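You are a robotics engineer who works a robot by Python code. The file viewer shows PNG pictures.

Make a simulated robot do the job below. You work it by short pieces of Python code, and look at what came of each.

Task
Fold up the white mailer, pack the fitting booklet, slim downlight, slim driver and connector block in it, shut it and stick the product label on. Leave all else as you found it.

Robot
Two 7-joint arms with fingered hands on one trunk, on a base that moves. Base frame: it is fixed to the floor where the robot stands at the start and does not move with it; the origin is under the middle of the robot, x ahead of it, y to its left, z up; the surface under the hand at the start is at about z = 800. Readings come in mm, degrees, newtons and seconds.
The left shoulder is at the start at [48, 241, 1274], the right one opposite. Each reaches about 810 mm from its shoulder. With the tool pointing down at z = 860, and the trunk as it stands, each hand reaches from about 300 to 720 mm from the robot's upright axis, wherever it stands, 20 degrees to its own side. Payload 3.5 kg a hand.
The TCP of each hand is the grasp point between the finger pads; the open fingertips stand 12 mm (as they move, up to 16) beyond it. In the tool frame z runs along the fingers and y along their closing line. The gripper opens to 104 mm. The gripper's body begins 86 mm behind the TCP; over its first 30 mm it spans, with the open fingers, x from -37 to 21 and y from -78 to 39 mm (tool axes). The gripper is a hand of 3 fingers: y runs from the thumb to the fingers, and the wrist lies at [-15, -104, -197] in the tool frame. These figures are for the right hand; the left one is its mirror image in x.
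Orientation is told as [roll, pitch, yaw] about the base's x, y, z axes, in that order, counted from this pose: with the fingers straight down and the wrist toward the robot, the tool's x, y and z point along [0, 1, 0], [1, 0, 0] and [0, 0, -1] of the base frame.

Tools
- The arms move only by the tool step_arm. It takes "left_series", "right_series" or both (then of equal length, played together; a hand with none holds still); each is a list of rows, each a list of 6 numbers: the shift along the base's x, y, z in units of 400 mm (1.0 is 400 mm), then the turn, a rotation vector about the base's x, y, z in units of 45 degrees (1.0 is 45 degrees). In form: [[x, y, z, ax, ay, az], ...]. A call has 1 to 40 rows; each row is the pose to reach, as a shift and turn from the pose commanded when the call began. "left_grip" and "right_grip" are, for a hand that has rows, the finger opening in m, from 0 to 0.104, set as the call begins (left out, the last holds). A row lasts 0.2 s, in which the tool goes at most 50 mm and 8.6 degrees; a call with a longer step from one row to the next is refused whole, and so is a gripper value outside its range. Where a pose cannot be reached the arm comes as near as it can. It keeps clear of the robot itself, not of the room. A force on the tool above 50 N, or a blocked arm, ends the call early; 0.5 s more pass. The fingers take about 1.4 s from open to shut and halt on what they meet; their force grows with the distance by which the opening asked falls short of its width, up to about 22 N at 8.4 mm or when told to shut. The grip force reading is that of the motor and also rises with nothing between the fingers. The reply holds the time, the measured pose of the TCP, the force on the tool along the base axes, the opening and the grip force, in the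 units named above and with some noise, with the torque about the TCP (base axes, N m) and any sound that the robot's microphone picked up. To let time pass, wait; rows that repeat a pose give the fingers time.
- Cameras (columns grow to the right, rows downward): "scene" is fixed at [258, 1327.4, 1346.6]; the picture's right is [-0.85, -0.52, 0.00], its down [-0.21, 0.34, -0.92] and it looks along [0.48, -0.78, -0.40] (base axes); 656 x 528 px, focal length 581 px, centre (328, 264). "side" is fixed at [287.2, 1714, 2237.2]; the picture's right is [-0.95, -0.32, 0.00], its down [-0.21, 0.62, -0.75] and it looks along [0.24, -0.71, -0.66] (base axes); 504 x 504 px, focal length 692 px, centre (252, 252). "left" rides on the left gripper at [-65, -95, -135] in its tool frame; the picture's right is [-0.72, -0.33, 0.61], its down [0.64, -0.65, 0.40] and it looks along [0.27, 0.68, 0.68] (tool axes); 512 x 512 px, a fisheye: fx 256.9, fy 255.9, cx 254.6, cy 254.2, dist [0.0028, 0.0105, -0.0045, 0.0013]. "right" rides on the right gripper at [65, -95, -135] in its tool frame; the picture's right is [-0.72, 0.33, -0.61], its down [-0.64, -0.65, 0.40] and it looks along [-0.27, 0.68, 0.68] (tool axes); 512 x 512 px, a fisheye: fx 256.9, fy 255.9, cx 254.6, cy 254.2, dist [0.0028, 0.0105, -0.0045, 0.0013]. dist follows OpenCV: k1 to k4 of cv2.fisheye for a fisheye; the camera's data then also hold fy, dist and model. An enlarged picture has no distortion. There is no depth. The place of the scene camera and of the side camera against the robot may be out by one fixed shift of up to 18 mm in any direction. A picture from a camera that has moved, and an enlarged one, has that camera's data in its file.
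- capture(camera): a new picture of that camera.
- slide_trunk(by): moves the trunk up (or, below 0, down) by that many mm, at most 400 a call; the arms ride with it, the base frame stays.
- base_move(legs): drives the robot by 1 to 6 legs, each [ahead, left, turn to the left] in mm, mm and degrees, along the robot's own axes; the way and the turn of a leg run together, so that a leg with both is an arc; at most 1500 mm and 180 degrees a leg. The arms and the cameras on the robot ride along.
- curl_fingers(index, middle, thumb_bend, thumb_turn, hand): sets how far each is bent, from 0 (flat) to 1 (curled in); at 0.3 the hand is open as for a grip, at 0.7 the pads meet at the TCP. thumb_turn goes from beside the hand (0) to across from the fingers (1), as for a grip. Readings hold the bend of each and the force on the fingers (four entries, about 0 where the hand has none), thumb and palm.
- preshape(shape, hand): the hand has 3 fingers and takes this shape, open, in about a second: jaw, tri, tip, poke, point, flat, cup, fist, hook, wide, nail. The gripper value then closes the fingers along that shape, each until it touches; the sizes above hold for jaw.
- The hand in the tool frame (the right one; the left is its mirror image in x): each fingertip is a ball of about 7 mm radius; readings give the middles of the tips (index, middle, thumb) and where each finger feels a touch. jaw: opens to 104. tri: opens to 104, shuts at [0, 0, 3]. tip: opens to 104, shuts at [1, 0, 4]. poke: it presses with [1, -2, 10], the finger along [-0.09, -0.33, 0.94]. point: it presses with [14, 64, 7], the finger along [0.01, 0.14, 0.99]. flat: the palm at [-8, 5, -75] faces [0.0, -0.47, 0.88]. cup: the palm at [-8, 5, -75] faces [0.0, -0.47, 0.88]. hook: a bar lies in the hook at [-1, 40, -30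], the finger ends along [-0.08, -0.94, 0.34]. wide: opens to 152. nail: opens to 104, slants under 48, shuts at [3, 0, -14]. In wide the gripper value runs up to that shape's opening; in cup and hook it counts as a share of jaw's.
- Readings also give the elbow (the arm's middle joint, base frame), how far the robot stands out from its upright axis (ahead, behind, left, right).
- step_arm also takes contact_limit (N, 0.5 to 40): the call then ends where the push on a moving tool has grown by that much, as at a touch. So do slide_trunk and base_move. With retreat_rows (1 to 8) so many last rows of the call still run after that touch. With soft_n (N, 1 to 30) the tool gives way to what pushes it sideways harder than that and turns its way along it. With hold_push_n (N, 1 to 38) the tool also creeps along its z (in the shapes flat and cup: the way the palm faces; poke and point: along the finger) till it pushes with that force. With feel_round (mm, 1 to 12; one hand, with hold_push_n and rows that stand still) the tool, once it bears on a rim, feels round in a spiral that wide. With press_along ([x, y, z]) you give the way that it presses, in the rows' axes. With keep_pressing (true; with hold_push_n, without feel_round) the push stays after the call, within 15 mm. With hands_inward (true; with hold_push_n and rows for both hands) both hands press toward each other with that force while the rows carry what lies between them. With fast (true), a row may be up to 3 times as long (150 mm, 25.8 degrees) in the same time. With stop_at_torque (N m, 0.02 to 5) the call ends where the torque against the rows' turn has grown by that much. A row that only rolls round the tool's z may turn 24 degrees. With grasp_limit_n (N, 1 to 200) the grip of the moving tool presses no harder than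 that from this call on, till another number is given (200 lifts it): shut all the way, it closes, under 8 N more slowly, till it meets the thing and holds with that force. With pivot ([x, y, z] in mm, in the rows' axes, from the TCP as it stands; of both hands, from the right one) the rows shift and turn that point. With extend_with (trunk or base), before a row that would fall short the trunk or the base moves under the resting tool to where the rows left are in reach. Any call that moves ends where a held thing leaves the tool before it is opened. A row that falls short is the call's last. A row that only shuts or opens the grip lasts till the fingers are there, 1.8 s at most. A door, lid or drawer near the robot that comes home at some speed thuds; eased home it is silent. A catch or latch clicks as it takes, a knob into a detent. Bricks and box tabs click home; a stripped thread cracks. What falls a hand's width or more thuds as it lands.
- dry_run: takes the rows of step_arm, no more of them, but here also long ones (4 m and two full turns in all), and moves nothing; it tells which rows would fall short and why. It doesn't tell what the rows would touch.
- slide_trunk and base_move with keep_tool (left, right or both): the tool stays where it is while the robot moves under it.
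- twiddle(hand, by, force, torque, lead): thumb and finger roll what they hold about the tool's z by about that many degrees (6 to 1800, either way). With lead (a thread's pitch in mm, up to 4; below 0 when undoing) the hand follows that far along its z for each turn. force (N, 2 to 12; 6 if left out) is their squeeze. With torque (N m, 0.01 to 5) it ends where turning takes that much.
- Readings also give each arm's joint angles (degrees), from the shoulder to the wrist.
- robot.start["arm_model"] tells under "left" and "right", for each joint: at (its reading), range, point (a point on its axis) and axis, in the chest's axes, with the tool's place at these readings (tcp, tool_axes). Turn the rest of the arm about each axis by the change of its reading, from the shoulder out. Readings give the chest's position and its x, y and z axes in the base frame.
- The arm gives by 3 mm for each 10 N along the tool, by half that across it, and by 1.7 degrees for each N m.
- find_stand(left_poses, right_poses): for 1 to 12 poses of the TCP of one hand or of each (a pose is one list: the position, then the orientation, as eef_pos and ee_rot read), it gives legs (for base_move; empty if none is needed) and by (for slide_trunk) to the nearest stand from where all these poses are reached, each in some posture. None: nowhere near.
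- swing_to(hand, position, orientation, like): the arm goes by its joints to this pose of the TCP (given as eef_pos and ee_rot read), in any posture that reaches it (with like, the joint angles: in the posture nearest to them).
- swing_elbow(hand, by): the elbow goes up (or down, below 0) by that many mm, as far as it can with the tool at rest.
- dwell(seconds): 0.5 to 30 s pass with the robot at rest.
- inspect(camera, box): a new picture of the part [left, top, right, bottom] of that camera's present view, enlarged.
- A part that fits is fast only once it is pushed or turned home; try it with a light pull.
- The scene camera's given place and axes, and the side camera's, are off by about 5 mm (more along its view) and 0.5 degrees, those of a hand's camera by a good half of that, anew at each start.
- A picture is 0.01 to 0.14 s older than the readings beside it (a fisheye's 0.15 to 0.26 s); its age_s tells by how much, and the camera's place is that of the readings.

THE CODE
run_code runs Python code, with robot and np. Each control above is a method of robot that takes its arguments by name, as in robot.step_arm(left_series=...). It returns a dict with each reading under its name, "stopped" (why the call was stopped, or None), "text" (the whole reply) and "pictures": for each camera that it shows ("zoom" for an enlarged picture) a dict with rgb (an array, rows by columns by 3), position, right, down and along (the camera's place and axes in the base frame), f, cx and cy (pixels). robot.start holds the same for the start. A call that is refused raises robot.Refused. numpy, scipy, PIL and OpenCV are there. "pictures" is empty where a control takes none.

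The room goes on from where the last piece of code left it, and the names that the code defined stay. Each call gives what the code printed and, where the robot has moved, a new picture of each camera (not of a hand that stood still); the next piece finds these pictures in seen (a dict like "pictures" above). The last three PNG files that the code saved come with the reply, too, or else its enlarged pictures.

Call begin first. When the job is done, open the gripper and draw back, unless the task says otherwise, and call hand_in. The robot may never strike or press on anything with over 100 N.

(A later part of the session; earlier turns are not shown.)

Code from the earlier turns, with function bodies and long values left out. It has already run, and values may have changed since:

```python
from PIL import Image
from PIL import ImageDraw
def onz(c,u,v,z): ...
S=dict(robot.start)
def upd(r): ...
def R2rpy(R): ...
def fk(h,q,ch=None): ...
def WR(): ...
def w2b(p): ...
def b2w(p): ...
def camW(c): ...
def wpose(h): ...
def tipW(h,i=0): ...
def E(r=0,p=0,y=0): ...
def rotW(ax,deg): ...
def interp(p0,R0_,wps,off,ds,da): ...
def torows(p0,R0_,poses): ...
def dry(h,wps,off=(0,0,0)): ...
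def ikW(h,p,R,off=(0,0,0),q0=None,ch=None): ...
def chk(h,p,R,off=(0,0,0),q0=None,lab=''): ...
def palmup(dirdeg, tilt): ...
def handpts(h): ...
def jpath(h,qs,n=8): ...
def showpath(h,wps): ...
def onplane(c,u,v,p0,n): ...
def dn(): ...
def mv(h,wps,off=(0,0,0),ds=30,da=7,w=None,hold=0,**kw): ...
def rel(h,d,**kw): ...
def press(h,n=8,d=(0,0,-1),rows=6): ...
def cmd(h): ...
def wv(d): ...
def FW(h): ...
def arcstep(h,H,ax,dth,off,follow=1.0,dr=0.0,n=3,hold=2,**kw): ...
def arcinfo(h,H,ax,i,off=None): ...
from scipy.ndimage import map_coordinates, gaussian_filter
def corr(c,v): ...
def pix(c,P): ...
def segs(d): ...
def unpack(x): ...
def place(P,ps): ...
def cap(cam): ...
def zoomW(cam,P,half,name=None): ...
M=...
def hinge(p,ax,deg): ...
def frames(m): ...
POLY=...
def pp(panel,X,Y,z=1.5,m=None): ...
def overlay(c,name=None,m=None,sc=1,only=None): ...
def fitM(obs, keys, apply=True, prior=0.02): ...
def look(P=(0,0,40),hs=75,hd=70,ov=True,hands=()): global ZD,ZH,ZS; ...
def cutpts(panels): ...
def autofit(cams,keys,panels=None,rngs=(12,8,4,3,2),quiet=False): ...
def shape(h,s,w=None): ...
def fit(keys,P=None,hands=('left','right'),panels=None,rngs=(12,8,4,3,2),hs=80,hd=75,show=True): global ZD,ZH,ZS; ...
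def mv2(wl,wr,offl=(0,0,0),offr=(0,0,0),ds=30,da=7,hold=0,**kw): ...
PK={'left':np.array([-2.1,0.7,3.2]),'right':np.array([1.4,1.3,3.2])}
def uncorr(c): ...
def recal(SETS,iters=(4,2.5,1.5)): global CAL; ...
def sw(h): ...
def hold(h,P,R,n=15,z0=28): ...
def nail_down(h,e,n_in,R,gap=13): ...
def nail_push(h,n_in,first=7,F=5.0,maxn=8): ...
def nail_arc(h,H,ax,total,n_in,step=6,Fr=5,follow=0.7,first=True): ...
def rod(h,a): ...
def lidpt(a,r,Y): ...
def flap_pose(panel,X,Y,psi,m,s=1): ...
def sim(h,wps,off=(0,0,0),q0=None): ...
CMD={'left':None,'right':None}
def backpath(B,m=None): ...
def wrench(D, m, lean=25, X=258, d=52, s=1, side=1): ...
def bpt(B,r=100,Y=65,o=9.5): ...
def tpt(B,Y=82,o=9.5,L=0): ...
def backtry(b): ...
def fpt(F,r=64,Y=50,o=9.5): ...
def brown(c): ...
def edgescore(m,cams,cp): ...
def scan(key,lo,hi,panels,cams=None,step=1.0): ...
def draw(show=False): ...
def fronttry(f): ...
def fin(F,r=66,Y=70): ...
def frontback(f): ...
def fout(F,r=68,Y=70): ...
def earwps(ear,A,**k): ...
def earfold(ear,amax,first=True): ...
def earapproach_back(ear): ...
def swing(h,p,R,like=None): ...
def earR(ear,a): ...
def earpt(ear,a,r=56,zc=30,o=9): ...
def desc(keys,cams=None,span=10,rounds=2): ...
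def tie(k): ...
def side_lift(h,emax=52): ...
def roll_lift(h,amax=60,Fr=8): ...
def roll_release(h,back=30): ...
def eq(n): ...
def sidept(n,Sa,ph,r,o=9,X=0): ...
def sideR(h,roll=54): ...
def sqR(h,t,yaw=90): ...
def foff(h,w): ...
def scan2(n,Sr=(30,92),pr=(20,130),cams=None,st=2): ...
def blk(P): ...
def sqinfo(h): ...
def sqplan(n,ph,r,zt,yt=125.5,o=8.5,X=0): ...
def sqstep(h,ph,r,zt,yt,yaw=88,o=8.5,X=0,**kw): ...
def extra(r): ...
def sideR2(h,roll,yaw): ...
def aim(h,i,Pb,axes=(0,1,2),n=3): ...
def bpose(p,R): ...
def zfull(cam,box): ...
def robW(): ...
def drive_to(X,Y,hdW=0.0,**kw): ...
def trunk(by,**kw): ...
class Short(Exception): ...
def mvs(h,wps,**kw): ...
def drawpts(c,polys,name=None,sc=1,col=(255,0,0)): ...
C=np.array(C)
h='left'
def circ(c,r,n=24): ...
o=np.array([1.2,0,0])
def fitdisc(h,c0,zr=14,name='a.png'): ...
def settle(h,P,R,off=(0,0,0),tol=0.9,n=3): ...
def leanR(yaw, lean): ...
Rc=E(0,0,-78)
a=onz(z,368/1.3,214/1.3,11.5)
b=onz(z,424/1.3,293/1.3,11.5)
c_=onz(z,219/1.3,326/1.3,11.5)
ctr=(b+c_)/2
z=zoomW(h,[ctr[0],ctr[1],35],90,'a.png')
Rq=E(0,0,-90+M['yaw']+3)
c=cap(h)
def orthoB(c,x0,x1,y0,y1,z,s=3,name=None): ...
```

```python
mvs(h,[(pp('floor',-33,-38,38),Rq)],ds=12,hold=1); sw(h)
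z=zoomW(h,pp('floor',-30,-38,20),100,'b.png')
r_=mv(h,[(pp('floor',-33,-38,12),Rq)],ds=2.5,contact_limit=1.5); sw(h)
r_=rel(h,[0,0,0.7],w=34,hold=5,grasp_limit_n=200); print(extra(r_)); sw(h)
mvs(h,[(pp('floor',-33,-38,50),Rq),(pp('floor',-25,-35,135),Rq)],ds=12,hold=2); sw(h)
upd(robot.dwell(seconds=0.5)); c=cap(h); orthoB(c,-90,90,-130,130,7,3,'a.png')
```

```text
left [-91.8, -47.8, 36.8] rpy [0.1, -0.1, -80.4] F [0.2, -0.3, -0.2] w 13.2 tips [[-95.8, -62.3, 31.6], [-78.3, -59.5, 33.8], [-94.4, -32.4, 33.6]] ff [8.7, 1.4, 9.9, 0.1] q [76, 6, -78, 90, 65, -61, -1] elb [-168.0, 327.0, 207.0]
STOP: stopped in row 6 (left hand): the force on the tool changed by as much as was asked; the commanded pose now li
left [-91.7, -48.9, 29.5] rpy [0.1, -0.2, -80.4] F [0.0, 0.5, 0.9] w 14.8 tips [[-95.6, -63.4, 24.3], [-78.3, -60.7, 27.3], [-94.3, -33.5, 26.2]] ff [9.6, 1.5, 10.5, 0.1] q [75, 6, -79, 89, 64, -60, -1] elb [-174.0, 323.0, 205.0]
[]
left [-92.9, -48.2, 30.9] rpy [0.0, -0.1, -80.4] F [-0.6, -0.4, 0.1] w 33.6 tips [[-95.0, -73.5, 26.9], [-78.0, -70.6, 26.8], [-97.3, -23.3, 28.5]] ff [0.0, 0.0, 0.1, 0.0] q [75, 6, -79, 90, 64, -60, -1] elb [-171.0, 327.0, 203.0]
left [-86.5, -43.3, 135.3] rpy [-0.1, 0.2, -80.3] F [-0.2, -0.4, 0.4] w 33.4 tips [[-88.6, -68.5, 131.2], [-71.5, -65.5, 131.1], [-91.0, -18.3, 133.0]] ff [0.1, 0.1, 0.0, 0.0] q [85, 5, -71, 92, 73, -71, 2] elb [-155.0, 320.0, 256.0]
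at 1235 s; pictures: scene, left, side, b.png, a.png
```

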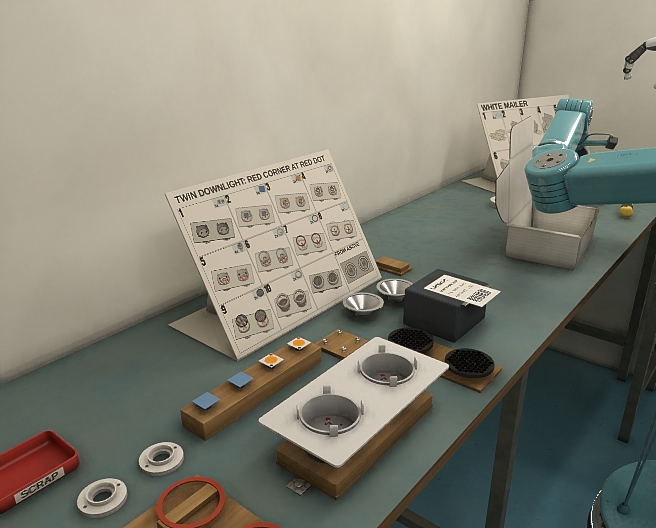

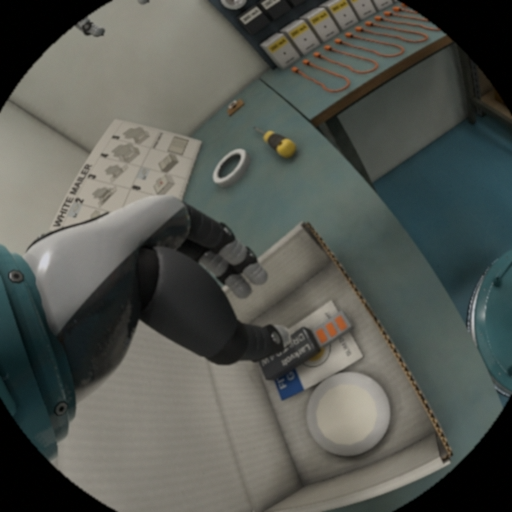

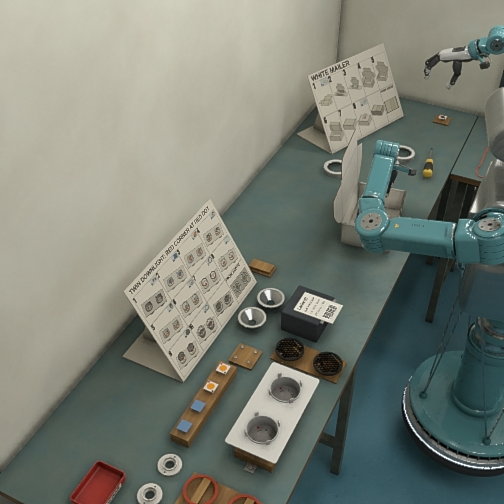

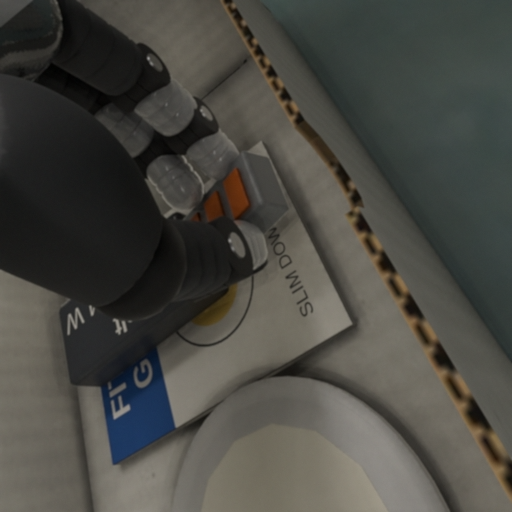

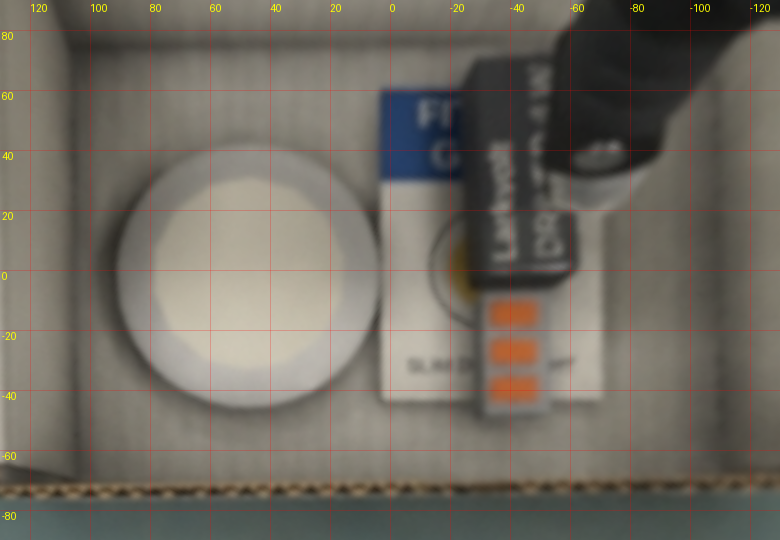

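```python
print(POLY['DL'],POLY['L'],POLY['T'],POLY['F'],sep='\n')
mvs('left',[([-95,130,170],E(0,0,-70)),([-110,270,180],E(0,0,-65))])
upd(robot.dwell(seconds=0.5))
fit([],P=(20,100,160),hs=75,hd=60,hands=('left',))
z=zoomW('left',pp('DL',200,130),110,'c.png')
```

```text
[(156, 106), (157, 118), (168, 139), (190, 157), (220, 174.6), (272, 174.6), (296, 106)]
[(154, 106), (301, 106), (301, -106), (154, -106)]
[(301, 101.6), (355, 101.6), (368, 96), (374, 84), (374, -84), (368, -96), (355, -101.6), (301, -101.6)]
[(-75.8, 114), (-154, 114), (-154, 11), (-146, 8), (-143, 0), (-146, -8), (-154, -11), (-154, -114), (-75.8, -114)]
at 1238 s; pictures: scene, left, side, a.png, b.png, c.png
```

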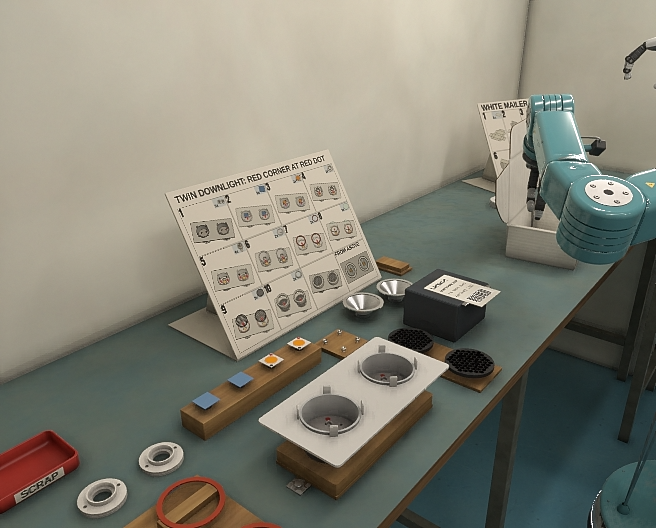

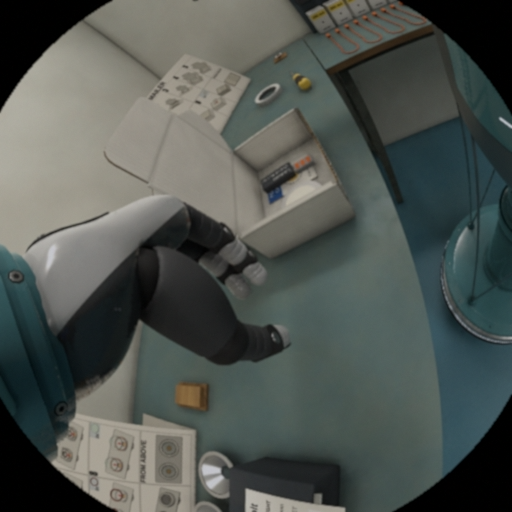

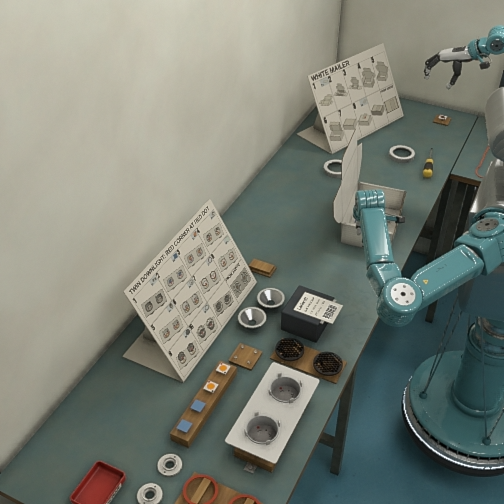

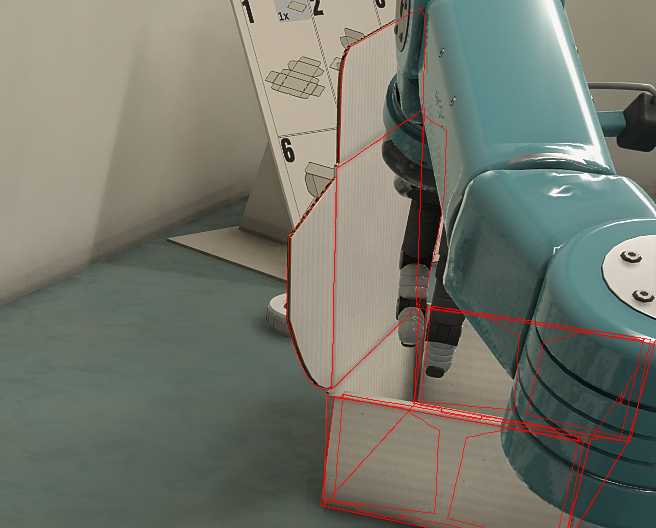

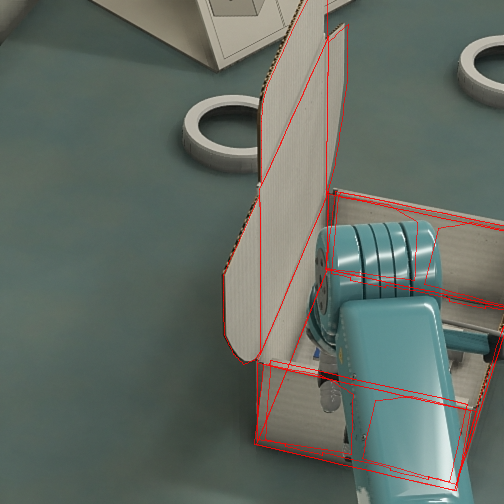

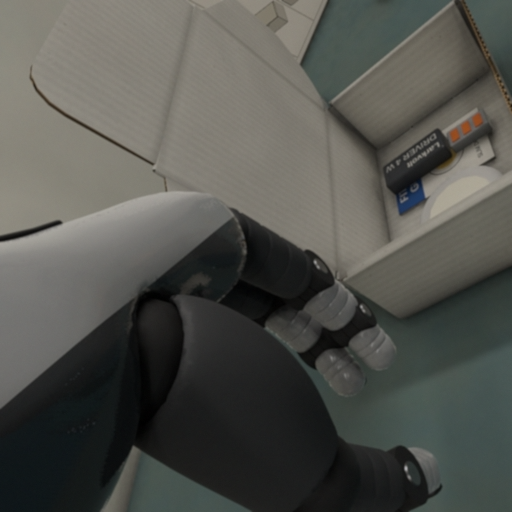

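```python
mvs('left',[([-90,340,200],E(0,0,-55))],w=0)
drive_to(-525,-5); trunk(50); sw('left'); sw('right')
def tuck_pinch(Y,s=17,m=None,lean=0):
    T=frames(m or M)['T']; z=-T[:3,0]; y=-T[:3,2]; R=np.stack([np.cross(y,z),y,z],1)
    return (T@[301+s,Y,1.5,1])[:3], R
def wingpt(n,D,hh=104,d=54,o=9,m=None):
    s=1 if n=='L' else -1; return pp('D'+n,154+hh,s*(106+d),1.5-o,dict(m or M,**{'D'+n:D}))
def wingR(h,D,roll=55):
    s=1 if h=='left' else -1; return rotW([0,0,1],M['yaw']+s*np.interp(D,[0,60,135],[-15,0,32]))@rod(h,roll)
P,R=tuck_pinch(35); print(P,R2rpy(R))
sim('right',[([-60,-250,380],E(0,-10,5)),(P+[0,0,90],R),(P,R)],(0,0,3))
sim('left',[(wingpt('L',D),wingR('left',D)) for D in(-25,0,30,60,90,110,130)],PK['left'])
```

```text
stop None [] (array([-523.92055652,   -5.83527687]), 0.20000000000000018) chest [-458.   -8.  335.]
stop None [] chest [-475.   -7.  387.] [ 0.142 -0.018  0.99 ] [-280.0, 474.0]
left [-83.6, 250.3, 247.6] rpy [-0.2, 0.1, -55.1] F [-0.5, 0.1, 0.1] w 0.1 tips [[-84.8, 242.9, 243.4], [-72.8, 254.4, 245.9], [-82.1, 252.0, 247.2]] ff [0.0, 0.0, 0.0, 0.0] q [61, 64, -32, 118, 93, -82, -9] elb [-325.0, 500.0, 315.0]
right [-110.0, -461.4, 418.4] rpy [0.0, -15.4, 1.1] F [-0.4, 0.0, 0.2] w 59.1 tips [[-73.6, -454.5, 423.6], [-73.1, -472.5, 424.1], [-145.4, -462.5, 405.6]] ff [0.1, 0.1, 0.0, 0.0] q [59, 110, -21, 115, 102, -62, 18] elb [-512.0, -536.0, 466.0]
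[ 28.57924742  39.73370595 242.64740192] [-3.97569335e-16  5.50000000e+00  6.70000000e+00]
[ -60 -250  380] [ -0. -10.   5.] err 0.0 0.0 q [  8. 145.  16. 126. 103. -33.  57.] elb [-427. -415.  635.] wr [-196. -277.  559.]
[ 29.  40. 333.] [-0.  5.  7.] err 67.9 24.8 q [-65. 146.  90. 108.  73. -59.  74.] elb [-199. -392.  462.] wr [-100. -132.  493.]
[ 29.  40. 243.] [-0.  5.  7.] err 72.8 23.2 q [-65. 146.  78. 111.  66. -50.  81.] elb [-197. -392.  454.] wr [ -96. -133.  424.]
[ 40. 158. 180.] [-55.   0.  -8.] err 0.0 0.0 q [ 46.  44. -31.  92.  91. -53.  28.] elb [-298.  435.  221.] wr [-39. 345. 281.]
[ 17. 164. 182.] [-55.   0.  -8.] err 0.0 0.0 q [ 42.  48. -29.  98.  92. -52.  30.] elb [-317.  450.  223.] wr [-62. 352. 283.]
[-10. 158. 185.] [-55.   0.  -1.] err 0.0 0.0 q [ 34.  53. -25. 113.  78. -45.  49.] elb [-351.  467.  222.] wr [-113.  334.  286.]
[-31. 139. 187.] [-55.   0.   7.] err 0.0 0.0 q [ 26.  50. -20. 125.  57. -49.  68.] elb [-370.  457.  198.] wr [-156.  300.  288.]
[-40. 112. 188.] [-55.   0.  19.] err 0.0 0.0 q [ 21.  37. -20. 135.  29. -64.  86.] elb [-374.  408.  150.] wr [-197.  241.  289.]
[-37.  93. 188.] [-55.   0.  28.] err 0.0 0.0 q [ 22.  28. -25. 138.  12. -74.  92.] elb [-367.  364.  125.] wr [-212.  198.  289.]
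[-29.  76. 187.] [-55.   0.  37.] err 0.0 0.0 q [ 23.  19. -32. 137.  -3. -82.  97.] elb [-357.  319.  110.] wr [-217.  154.  288.]
at 1242 s; pictures: scene, right, left, side
```

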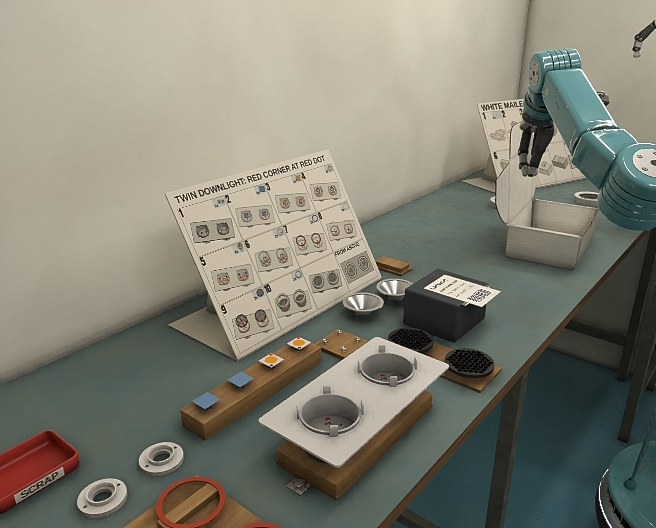

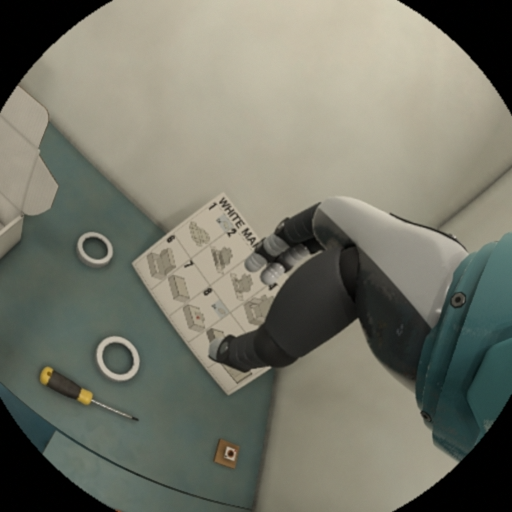

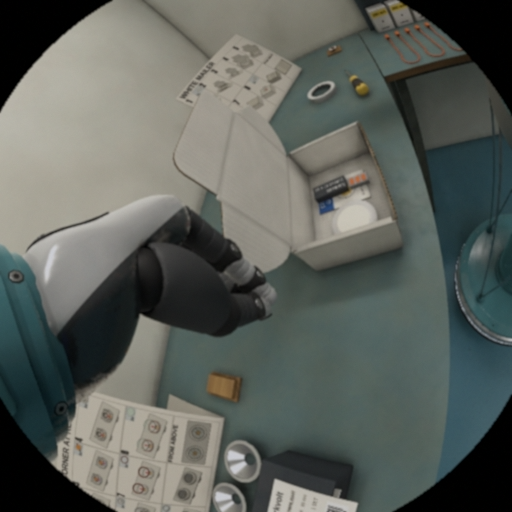

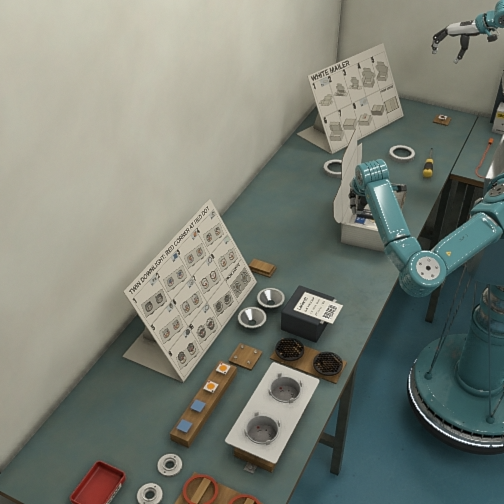

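```python
q0=np.array([85,45,-60,100,70,-85,50.])
qa=chk('right',[-50,-280,370],E(0,-8,5),q0=q0)
qb=chk('right',P+[0,0,95],R,(0,0,3),q0=qa)
qc=chk('right',P,R,(0,0,3),q0=qb)
showpath('right',jpath('right',[qa],6))
```

```text
right err 0.0 0.0 q [ 96.  63. -50. 123.  74. -95.  48.] elbow [-298. -507.  395.] wrist [-179. -306.  551.]
 right err 0.0 0.0 q [107.   0. -69.  71.  62. -98.  58.] elbow [-157. -221.  438.] wrist [-54.  15. 547.]
 right err 0.0 0.0 q [ 97.   4. -74.  79.  56. -92.  64.] elbow [-151. -238.  383.] wrist [-54.  15. 452.]
[-101. -443.  393.] [  4. -13.   1.] cam [-225. -388.  508.] wrist [-245. -472.  561.]
[ -89. -417.  374.] [  6. -10.   1.] cam [-209. -369.  496.] wrist [-226. -455.  547.]
[ -77. -386.  363.] [ 7. -8.  2.] cam [-193. -341.  489.] wrist [-207. -428.  540.]
[ -66. -352.  359.] [ 6. -7.  3.] cam [-180. -307.  487.] wrist [-191. -394.  539.]
[ -56. -316.  361.] [ 3. -7.  4.] cam [-171. -268.  487.] wrist [-181. -352.  543.]
[ -50. -280.  370.] [ 0. -8.  5.] cam [-168. -225.  490.] wrist [-179. -306.  551.]
at 1242 s; pictures: none, as the robot has not moved
```

```python
swing('right',[-50,-280,370],E(0,-8,5),like=qa)
mvs('right',[(P+R@[0,0,-100],R)],off=(0,0,3),w=40,hold=2); sw('right')
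upd(robot.dwell(seconds=0.5))
fit(['x','y','yaw'],P=(0,0,170),hs=85,hd=70,panels=['SR','SL','F','DL','DR','T'],rngs=(5,3,2))
scan('L',-4,4,['DL','T','DR'],step=0.5); scan('T',-6,6,['T'],step=0.5); scan('DL',-15,5,['DL']); scan('DR',-8,8,['DR']); draw(True)
```

```text
right [-48.4, -279.6, 369.9] rpy [-0.1, -7.7, 5.0] F [0.3, -0.6, -0.1] w 59.1 tips [[-12.2, -270.2, 370.1], [-10.4, -288.1, 370.7], [-85.0, -283.2, 362.0]] ff [0.0, 0.0, 0.0, 0.0] q [93, 62, -47, 123, 72, -96, 48] elb [-294.0, -502.0, 390.0]
right [36.8, 39.4, 344.7] rpy [-0.1, 5.1, 6.5] F [-0.3, -1.0, -0.8] w 40.0 tips [[62.8, 48.6, 338.7], [64.1, 31.3, 338.5], [7.7, 35.9, 344.4]] ff [0.0, 0.0, 0.1, 0.1] q [111, 0, -73, 68, 67, -95, 58] elb [-159.0, -216.0, 450.0]
{'x': -61.6, 'y': -9.1, 'yaw': 7.4} [60, 84, 36, 76] med 0.53
L -0.5 score 61.3 median 19.2
T 0.0 score 33.5 median 14.1
DL -7.0 score 23.3 median 3.5
DR 1.0 score 7.4 median 6.7
at 1247 s; pictures: scene, right, side, a.png, b.png, c.png
```

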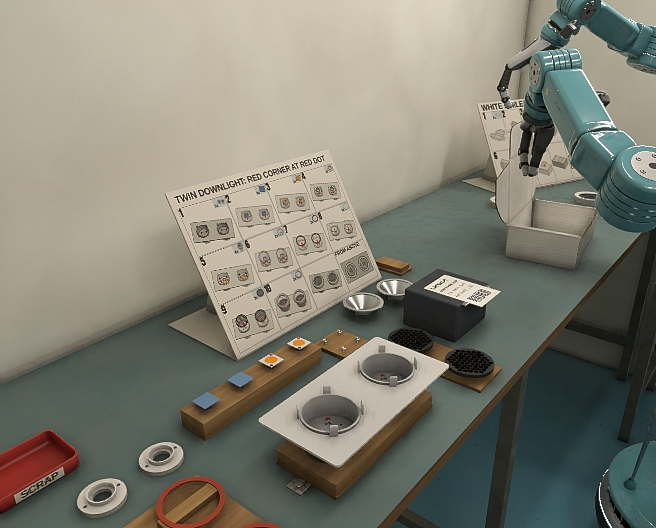

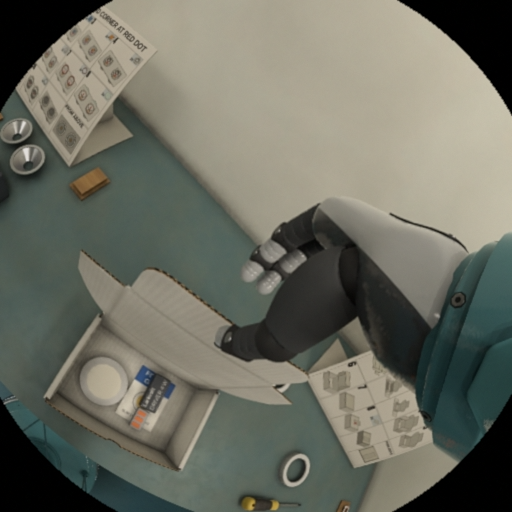

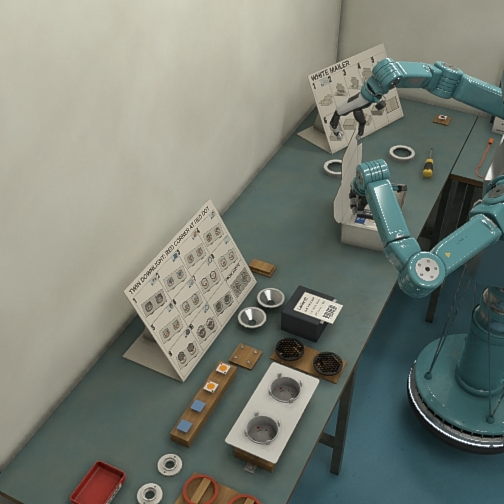

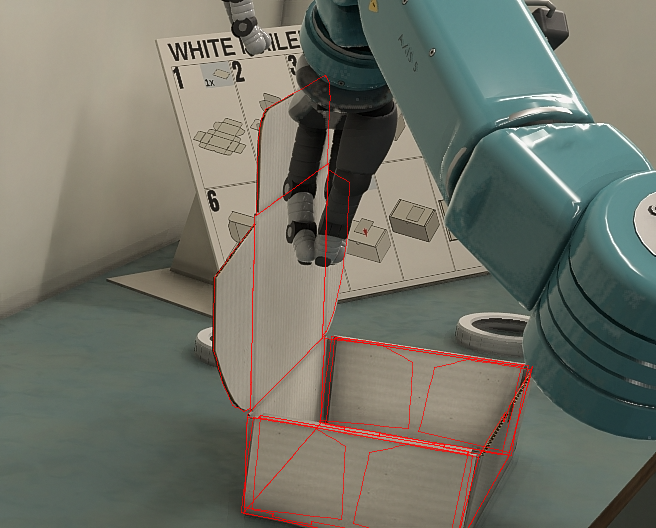

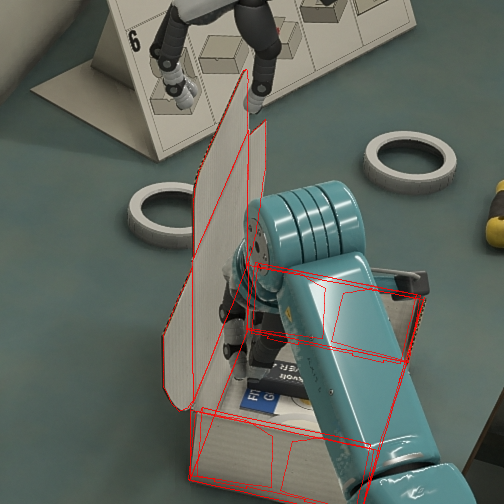

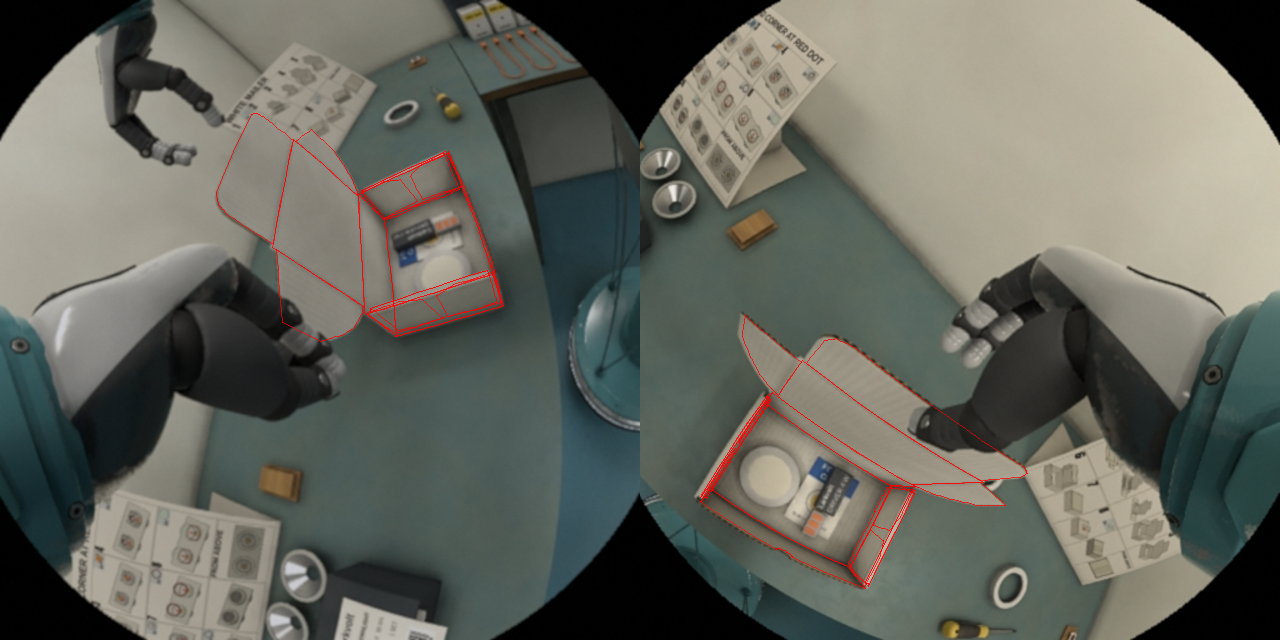

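```python
def tophold(h,Y,Fz=8):
    P_,R_=tuck_pinch(Y)
    mvs(h,[(P_+R_@[0,0,-80],R_),(P_,R_)],off=(0,0,3),ds=12,hold=1)
    r=rel(h,[0,0,0],w=0,hold=7,grasp_limit_n=200); sw(h)
    for k in range(8):
        if FW(h)[2]>Fz: break
        rel(h,R_[:,2]*1.2,hold=2)
    sw(h)
tophold('right',35)
h='left'
shape(h,'poke')
mvs(h,[(wingpt('L',-30)+[-40,110,40],wingR(h,0)),(wingpt('L',-30)+[0,45,15],wingR(h,0)),(wingpt('L',-25),wingR(h,0))],off=PK[h],ds=20,hold=1); sw(h)
fit([],P=(10,100,190),hs=60,hd=50)
```

```text
right [32.1, 40.1, 246.3] rpy [0.3, 5.3, 7.3] F [0.0, 0.6, 0.2] w 0.0 tips [[33.6, 47.5, 241.9], [36.6, 30.4, 242.8], [22.3, 40.1, 245.8]] ff [15.2, 3.9, 19.2, 0.1] q [100, 4, -77, 79, 60, -89, 64] elb [-150.0, -241.0, 387.0]
right [33.1, 39.0, 244.6] rpy [0.4, 5.4, 7.4] F [0.9, 1.1, 8.6] w 0.2 tips [[35.0, 45.5, 240.8], [38.3, 29.7, 241.8], [23.2, 38.9, 244.1]] ff [17.1, 4.6, 21.5, 0.1] q [100, 4, -78, 78, 60, -88, 64] elb [-152.0, -240.0, 394.0]
left [44.1, 160.8, 181.0] rpy [-55.0, 0.1, -7.6] F [0.7, -0.3, -0.3] w 0.1 tips [[42.9, 157.6, 181.3], [46.1, 203.6, 201.0], [45.6, 191.2, 209.8]] ff [0.0, 0.1, 0.0, 0.0] q [50, 47, -36, 93, 93, -49, 29] elb [-295.0, 445.0, 229.0]
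at 1262 s; pictures: scene, right, left, side, a.png, b.png, c.png
```

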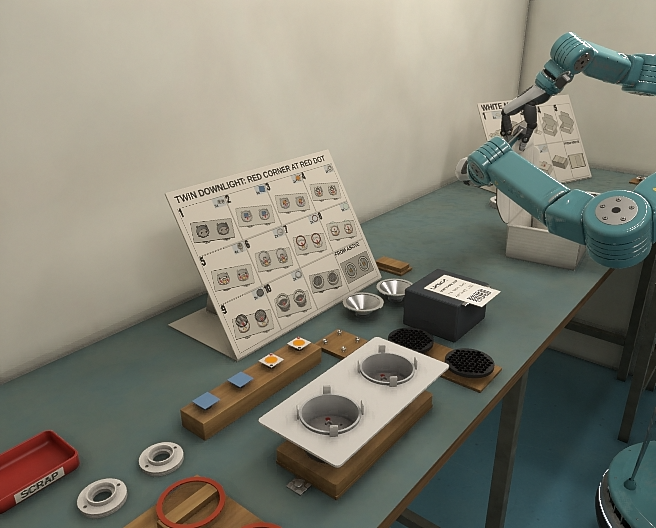

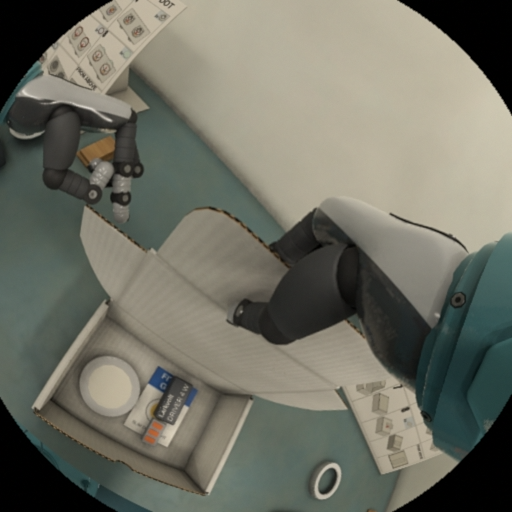

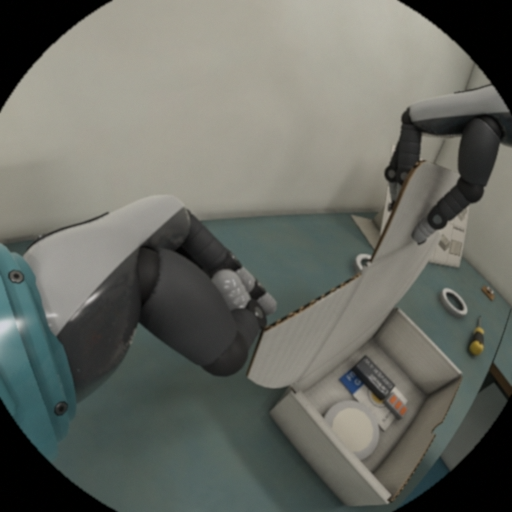

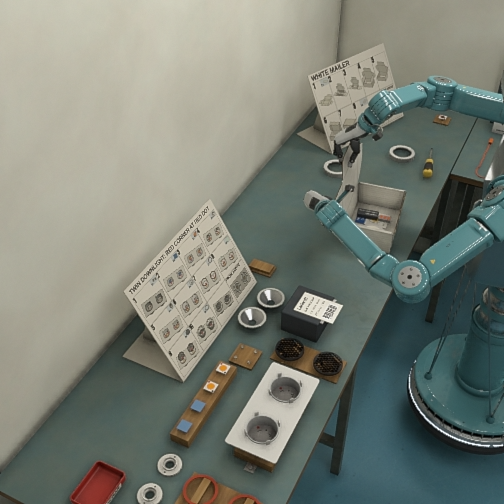

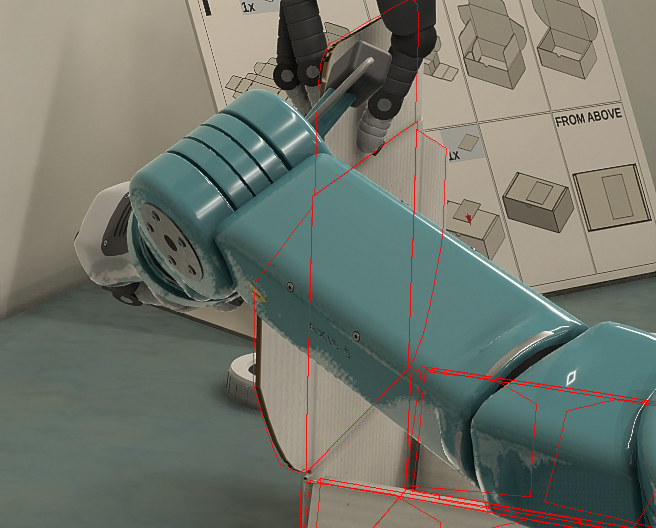

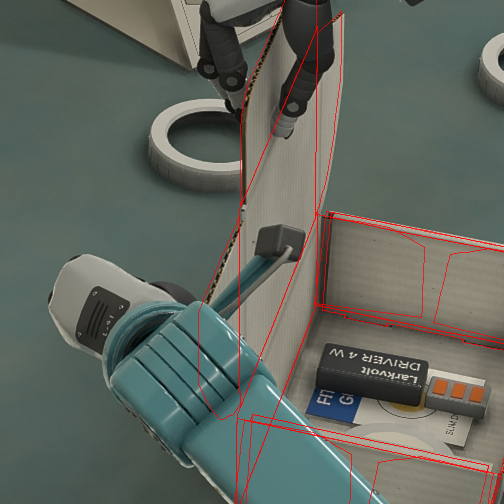

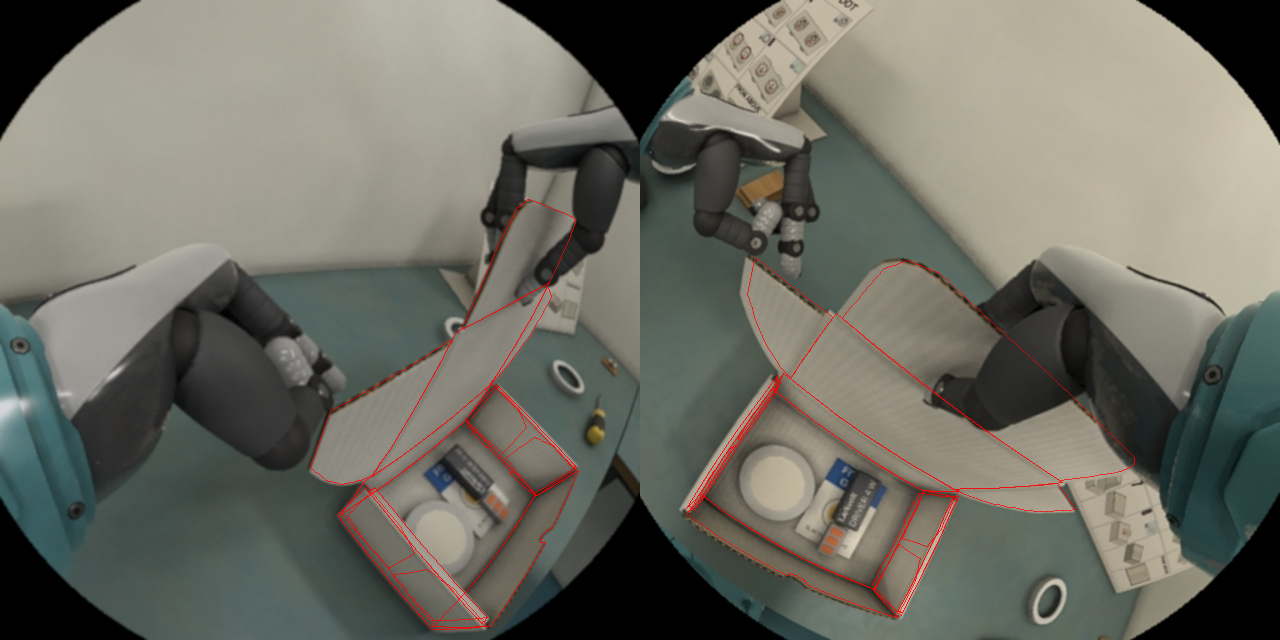

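```python
def sweep(h,Ds,Fmax=7,**kw):
    n='L' if h=='left' else 'R'; oth='right' if h=='left' else 'left'
    for D in Ds:
        mvs(h,[(wingpt(n,D,**kw),wingR(h,D))],off=PK[h],ds=6,hold=1)
        print(D,FW(h).round(1),S[h+'_finger forces'],'hold',FW(oth).round(1),S[h+'_joint angles'][3])
        if np.linalg.norm(FW(h))>Fmax: raise Short('force')
sweep('left',[-5,10,25,40,55,70])
M['DL']=70; fit([],P=(0,100,190),hs=60,hd=50)
```

```text
-5 [-0.4 -0.1 -0.1] [0.0, 0.0, 0.0, 0.0, 0.0, 0.1] hold [0.6 1.4 8.9] 98.2
10 [ 0.6  0.2 -0.9] [0.3, 0.1, 0.1, 0.1, 0.0, 0.0] hold [0.1 1.6 7.4] 104.1
25 [ 0.7  0.2 -0.7] [1.1, 0.0, 0.1, 0.0, 0.0, 0.1] hold [0.6 1.2 7.2] 111.6
40 [ 1.5  0.7 -0.1] [1.6, 0.0, 0.0, 0.0, 0.0, 0.1] hold [-0.7  0.5  8.4] 117.9
55 [ 0.8  2.4 -0.3] [1.2, 0.1, 0.0, 0.0, 0.1, 0.1] hold [0.6 0.5 5.6] 123.8
70 [-0.3  2.   0.6] [2.5, 0.0, 0.0, 0.0, 0.0, 0.0] hold [ 0.8 -0.5  5.4] 129.6
at 1269 s; pictures: scene, left, side, a.png, b.png, c.png
```

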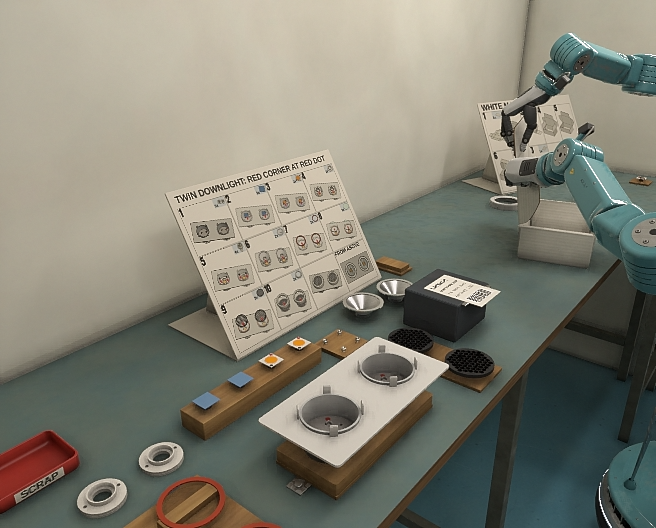

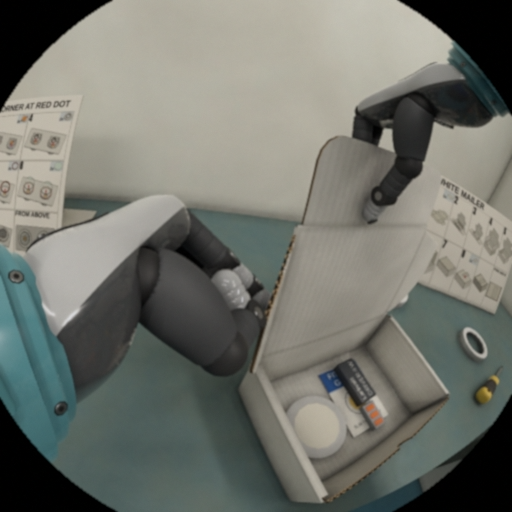

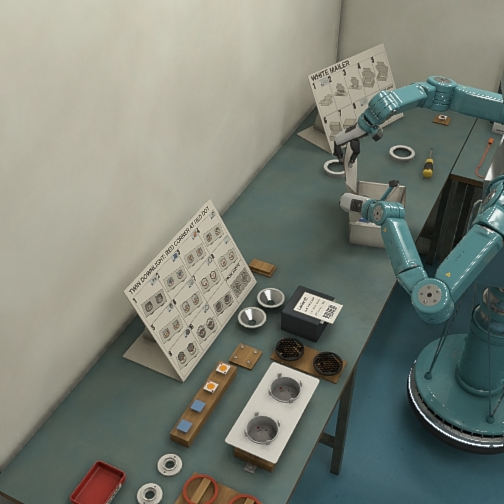

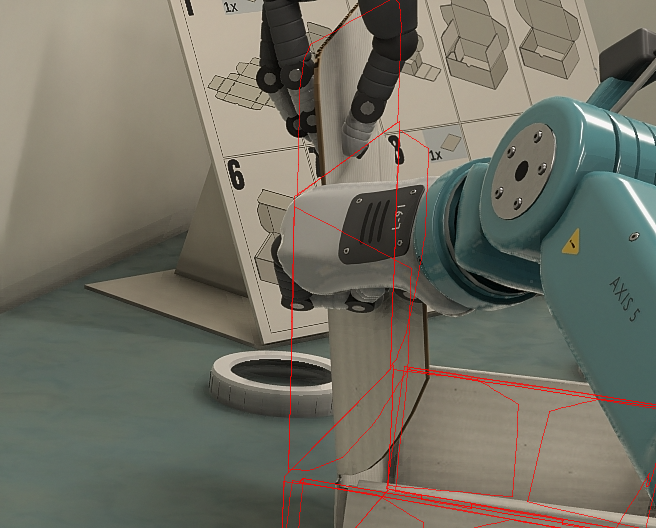

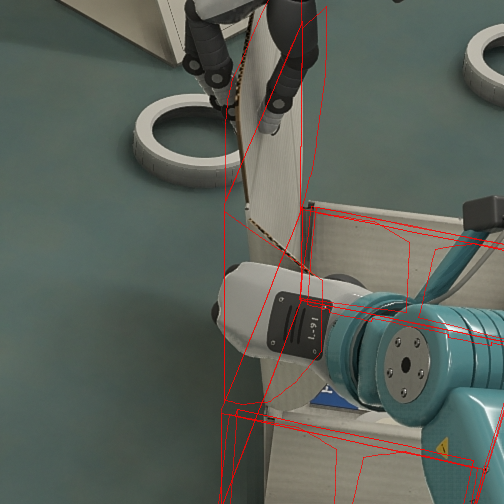

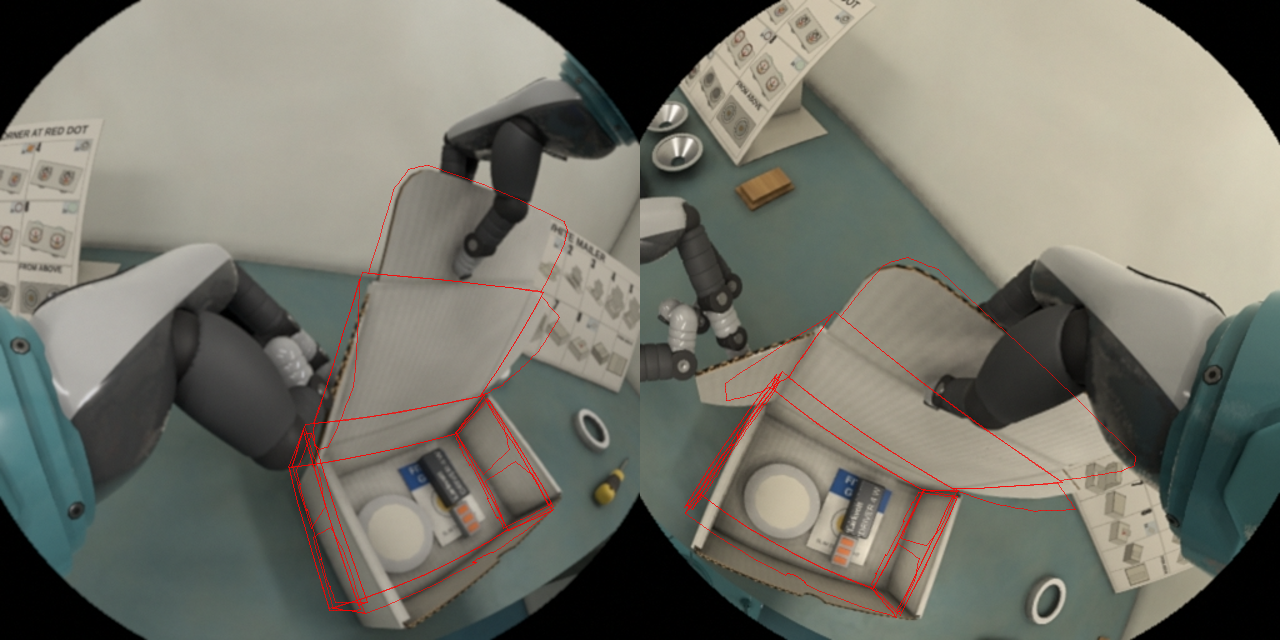

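```python
M.update(yaw=14.5,x=-74,y=-20,L=-5,DL=55)
cams=[ZS,ZD]+list(ZH.values())
autofit(cams,['x','y','yaw'],['SR','SL','F'],(12,8,5,3,2))
scan('L',-12,4,['T','DR'],step=0.5); scan('T',-10,10,['T'],step=0.5); scan('DL',35,80,['DL']); draw(True); print(M)
```

```text
{'x': -71.9, 'y': -23.2, 'yaw': 15.1} [2, 8, 0, 23] med 0.39
L -5.5 score 49.7 median 21.1
T -0.5 score 47.0 median 18.9
DL 48.0 score 21.8 median 5.7
{'x': np.float64(-71.94750036414598), 'y': np.float64(-23.188051915656263), 'yaw': np.float64(15.050952204625295), 'F': 86.25, 'B': 85.0, 'eFL': 90, 'eFR': 90, 'eBL': 90, 'eBR': 90, 'SL': 90, 'SR': 90, 'aL': 88, 'aR': 88, 'bL': 92, 'bR': 92, 'L': -5.5, 'DL': 48.0, 'DR': 1.0, 'T': -0.5}
at 1269 s; pictures: a.png, b.png, c.png
```

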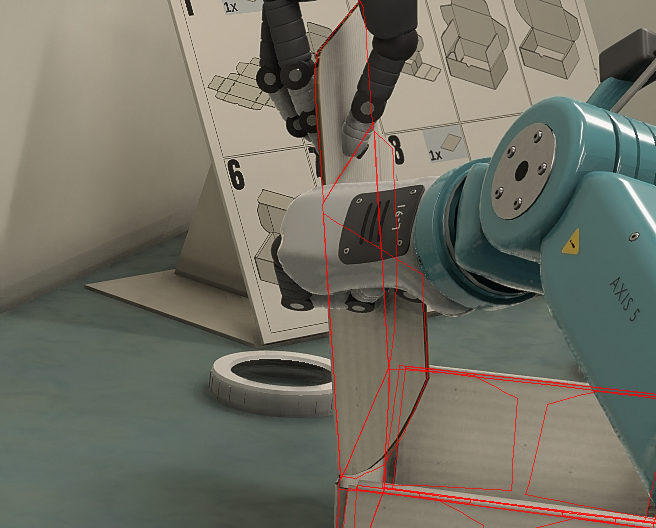

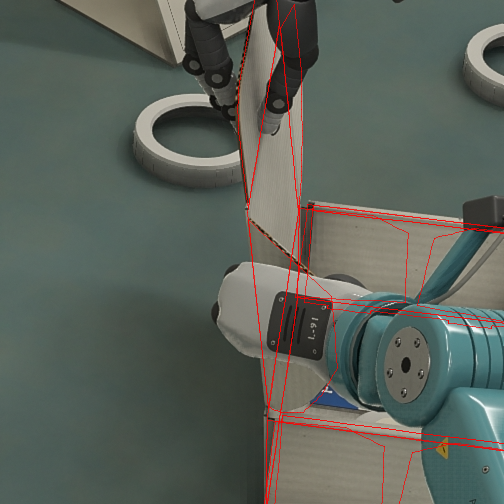

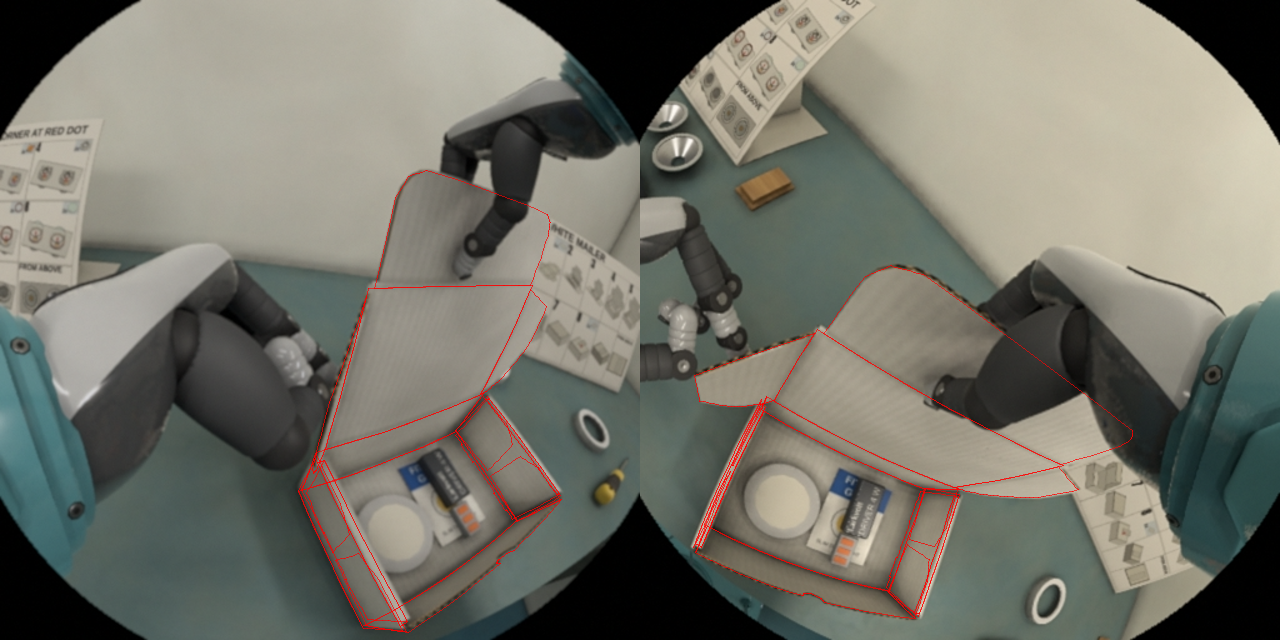

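```python
h='right'
T_=frames(M)['T']; tip=(tipW(h,0)+tipW(h,1))/4+tipW(h,2)/2; loc=T_[:3,:3].T@(tip-T_[:3,3]); print(loc)
m2=dict(M,L=1.5,T=0); P2,R2=tuck_pinch(loc[1],s=loc[0]-301,m=m2)
p,Rc_=wpose(h); offh=Rc_.T@(tip-p); print(P2,tip,offh)
CMD[h]=None
mvs(h,[(P2+[0,0,-1],R2)],off=offh,ds=3,da=2,hold=2); sw(h)
press(h,11); sw(h)
M.update(L=1.5,T=0,DL=40)
fit([],P=(-10,80,190),hs=70,hd=60); cams=[ZS,ZD]+list(ZH.values())
autofit(cams,['x','y','yaw'],['SR','SL','F'],(6,4,3,2))
scan('L',-6,8,['T','DR'],step=0.5); scan('T',-10,10,['T'],step=0.5); scan('DL',20,70,['DL']); draw(True)
```

```text
[318.51369438  31.13026241   1.51839893]
[  9.44892001  30.93576641 243.60926857] [ 28.82946924  36.14724554 241.13632597] [-1.925 -3.8    3.25 ]
right [13.6, 33.3, 245.6] rpy [0.4, 3.6, 14.7] F [1.1, -1.1, 6.3] w 0.0 tips [[14.1, 38.5, 241.7], [20.2, 24.7, 242.1], [4.0, 30.7, 242.8]] ff [17.7, 2.8, 20.9, 0.1] q [99, 9, -77, 88, 60, -87, 62] elb [-149.0, -268.0, 391.0]
right [13.5, 33.3, 245.2] rpy [0.4, 3.5, 14.8] F [0.4, -1.3, 10.9] w 0.0 tips [[14.0, 38.6, 241.3], [20.1, 24.8, 241.7], [3.9, 30.7, 242.4]] ff [17.9, 3.1, 21.6, 0.1] q [99, 9, -77, 88, 60, -87, 62] elb [-150.0, -264.0, 382.0]
{'x': -77.0, 'y': -17.6, 'yaw': 12.6} [2, 4, 7, 2] med 0.21
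L 0.5 score 23.9 median 19.3
T -0.5 score 22.1 median 18.1
DL 28.0 score 11.8 median 9.4
at 1273 s; pictures: scene, right, side, a.png, b.png, c.png
```

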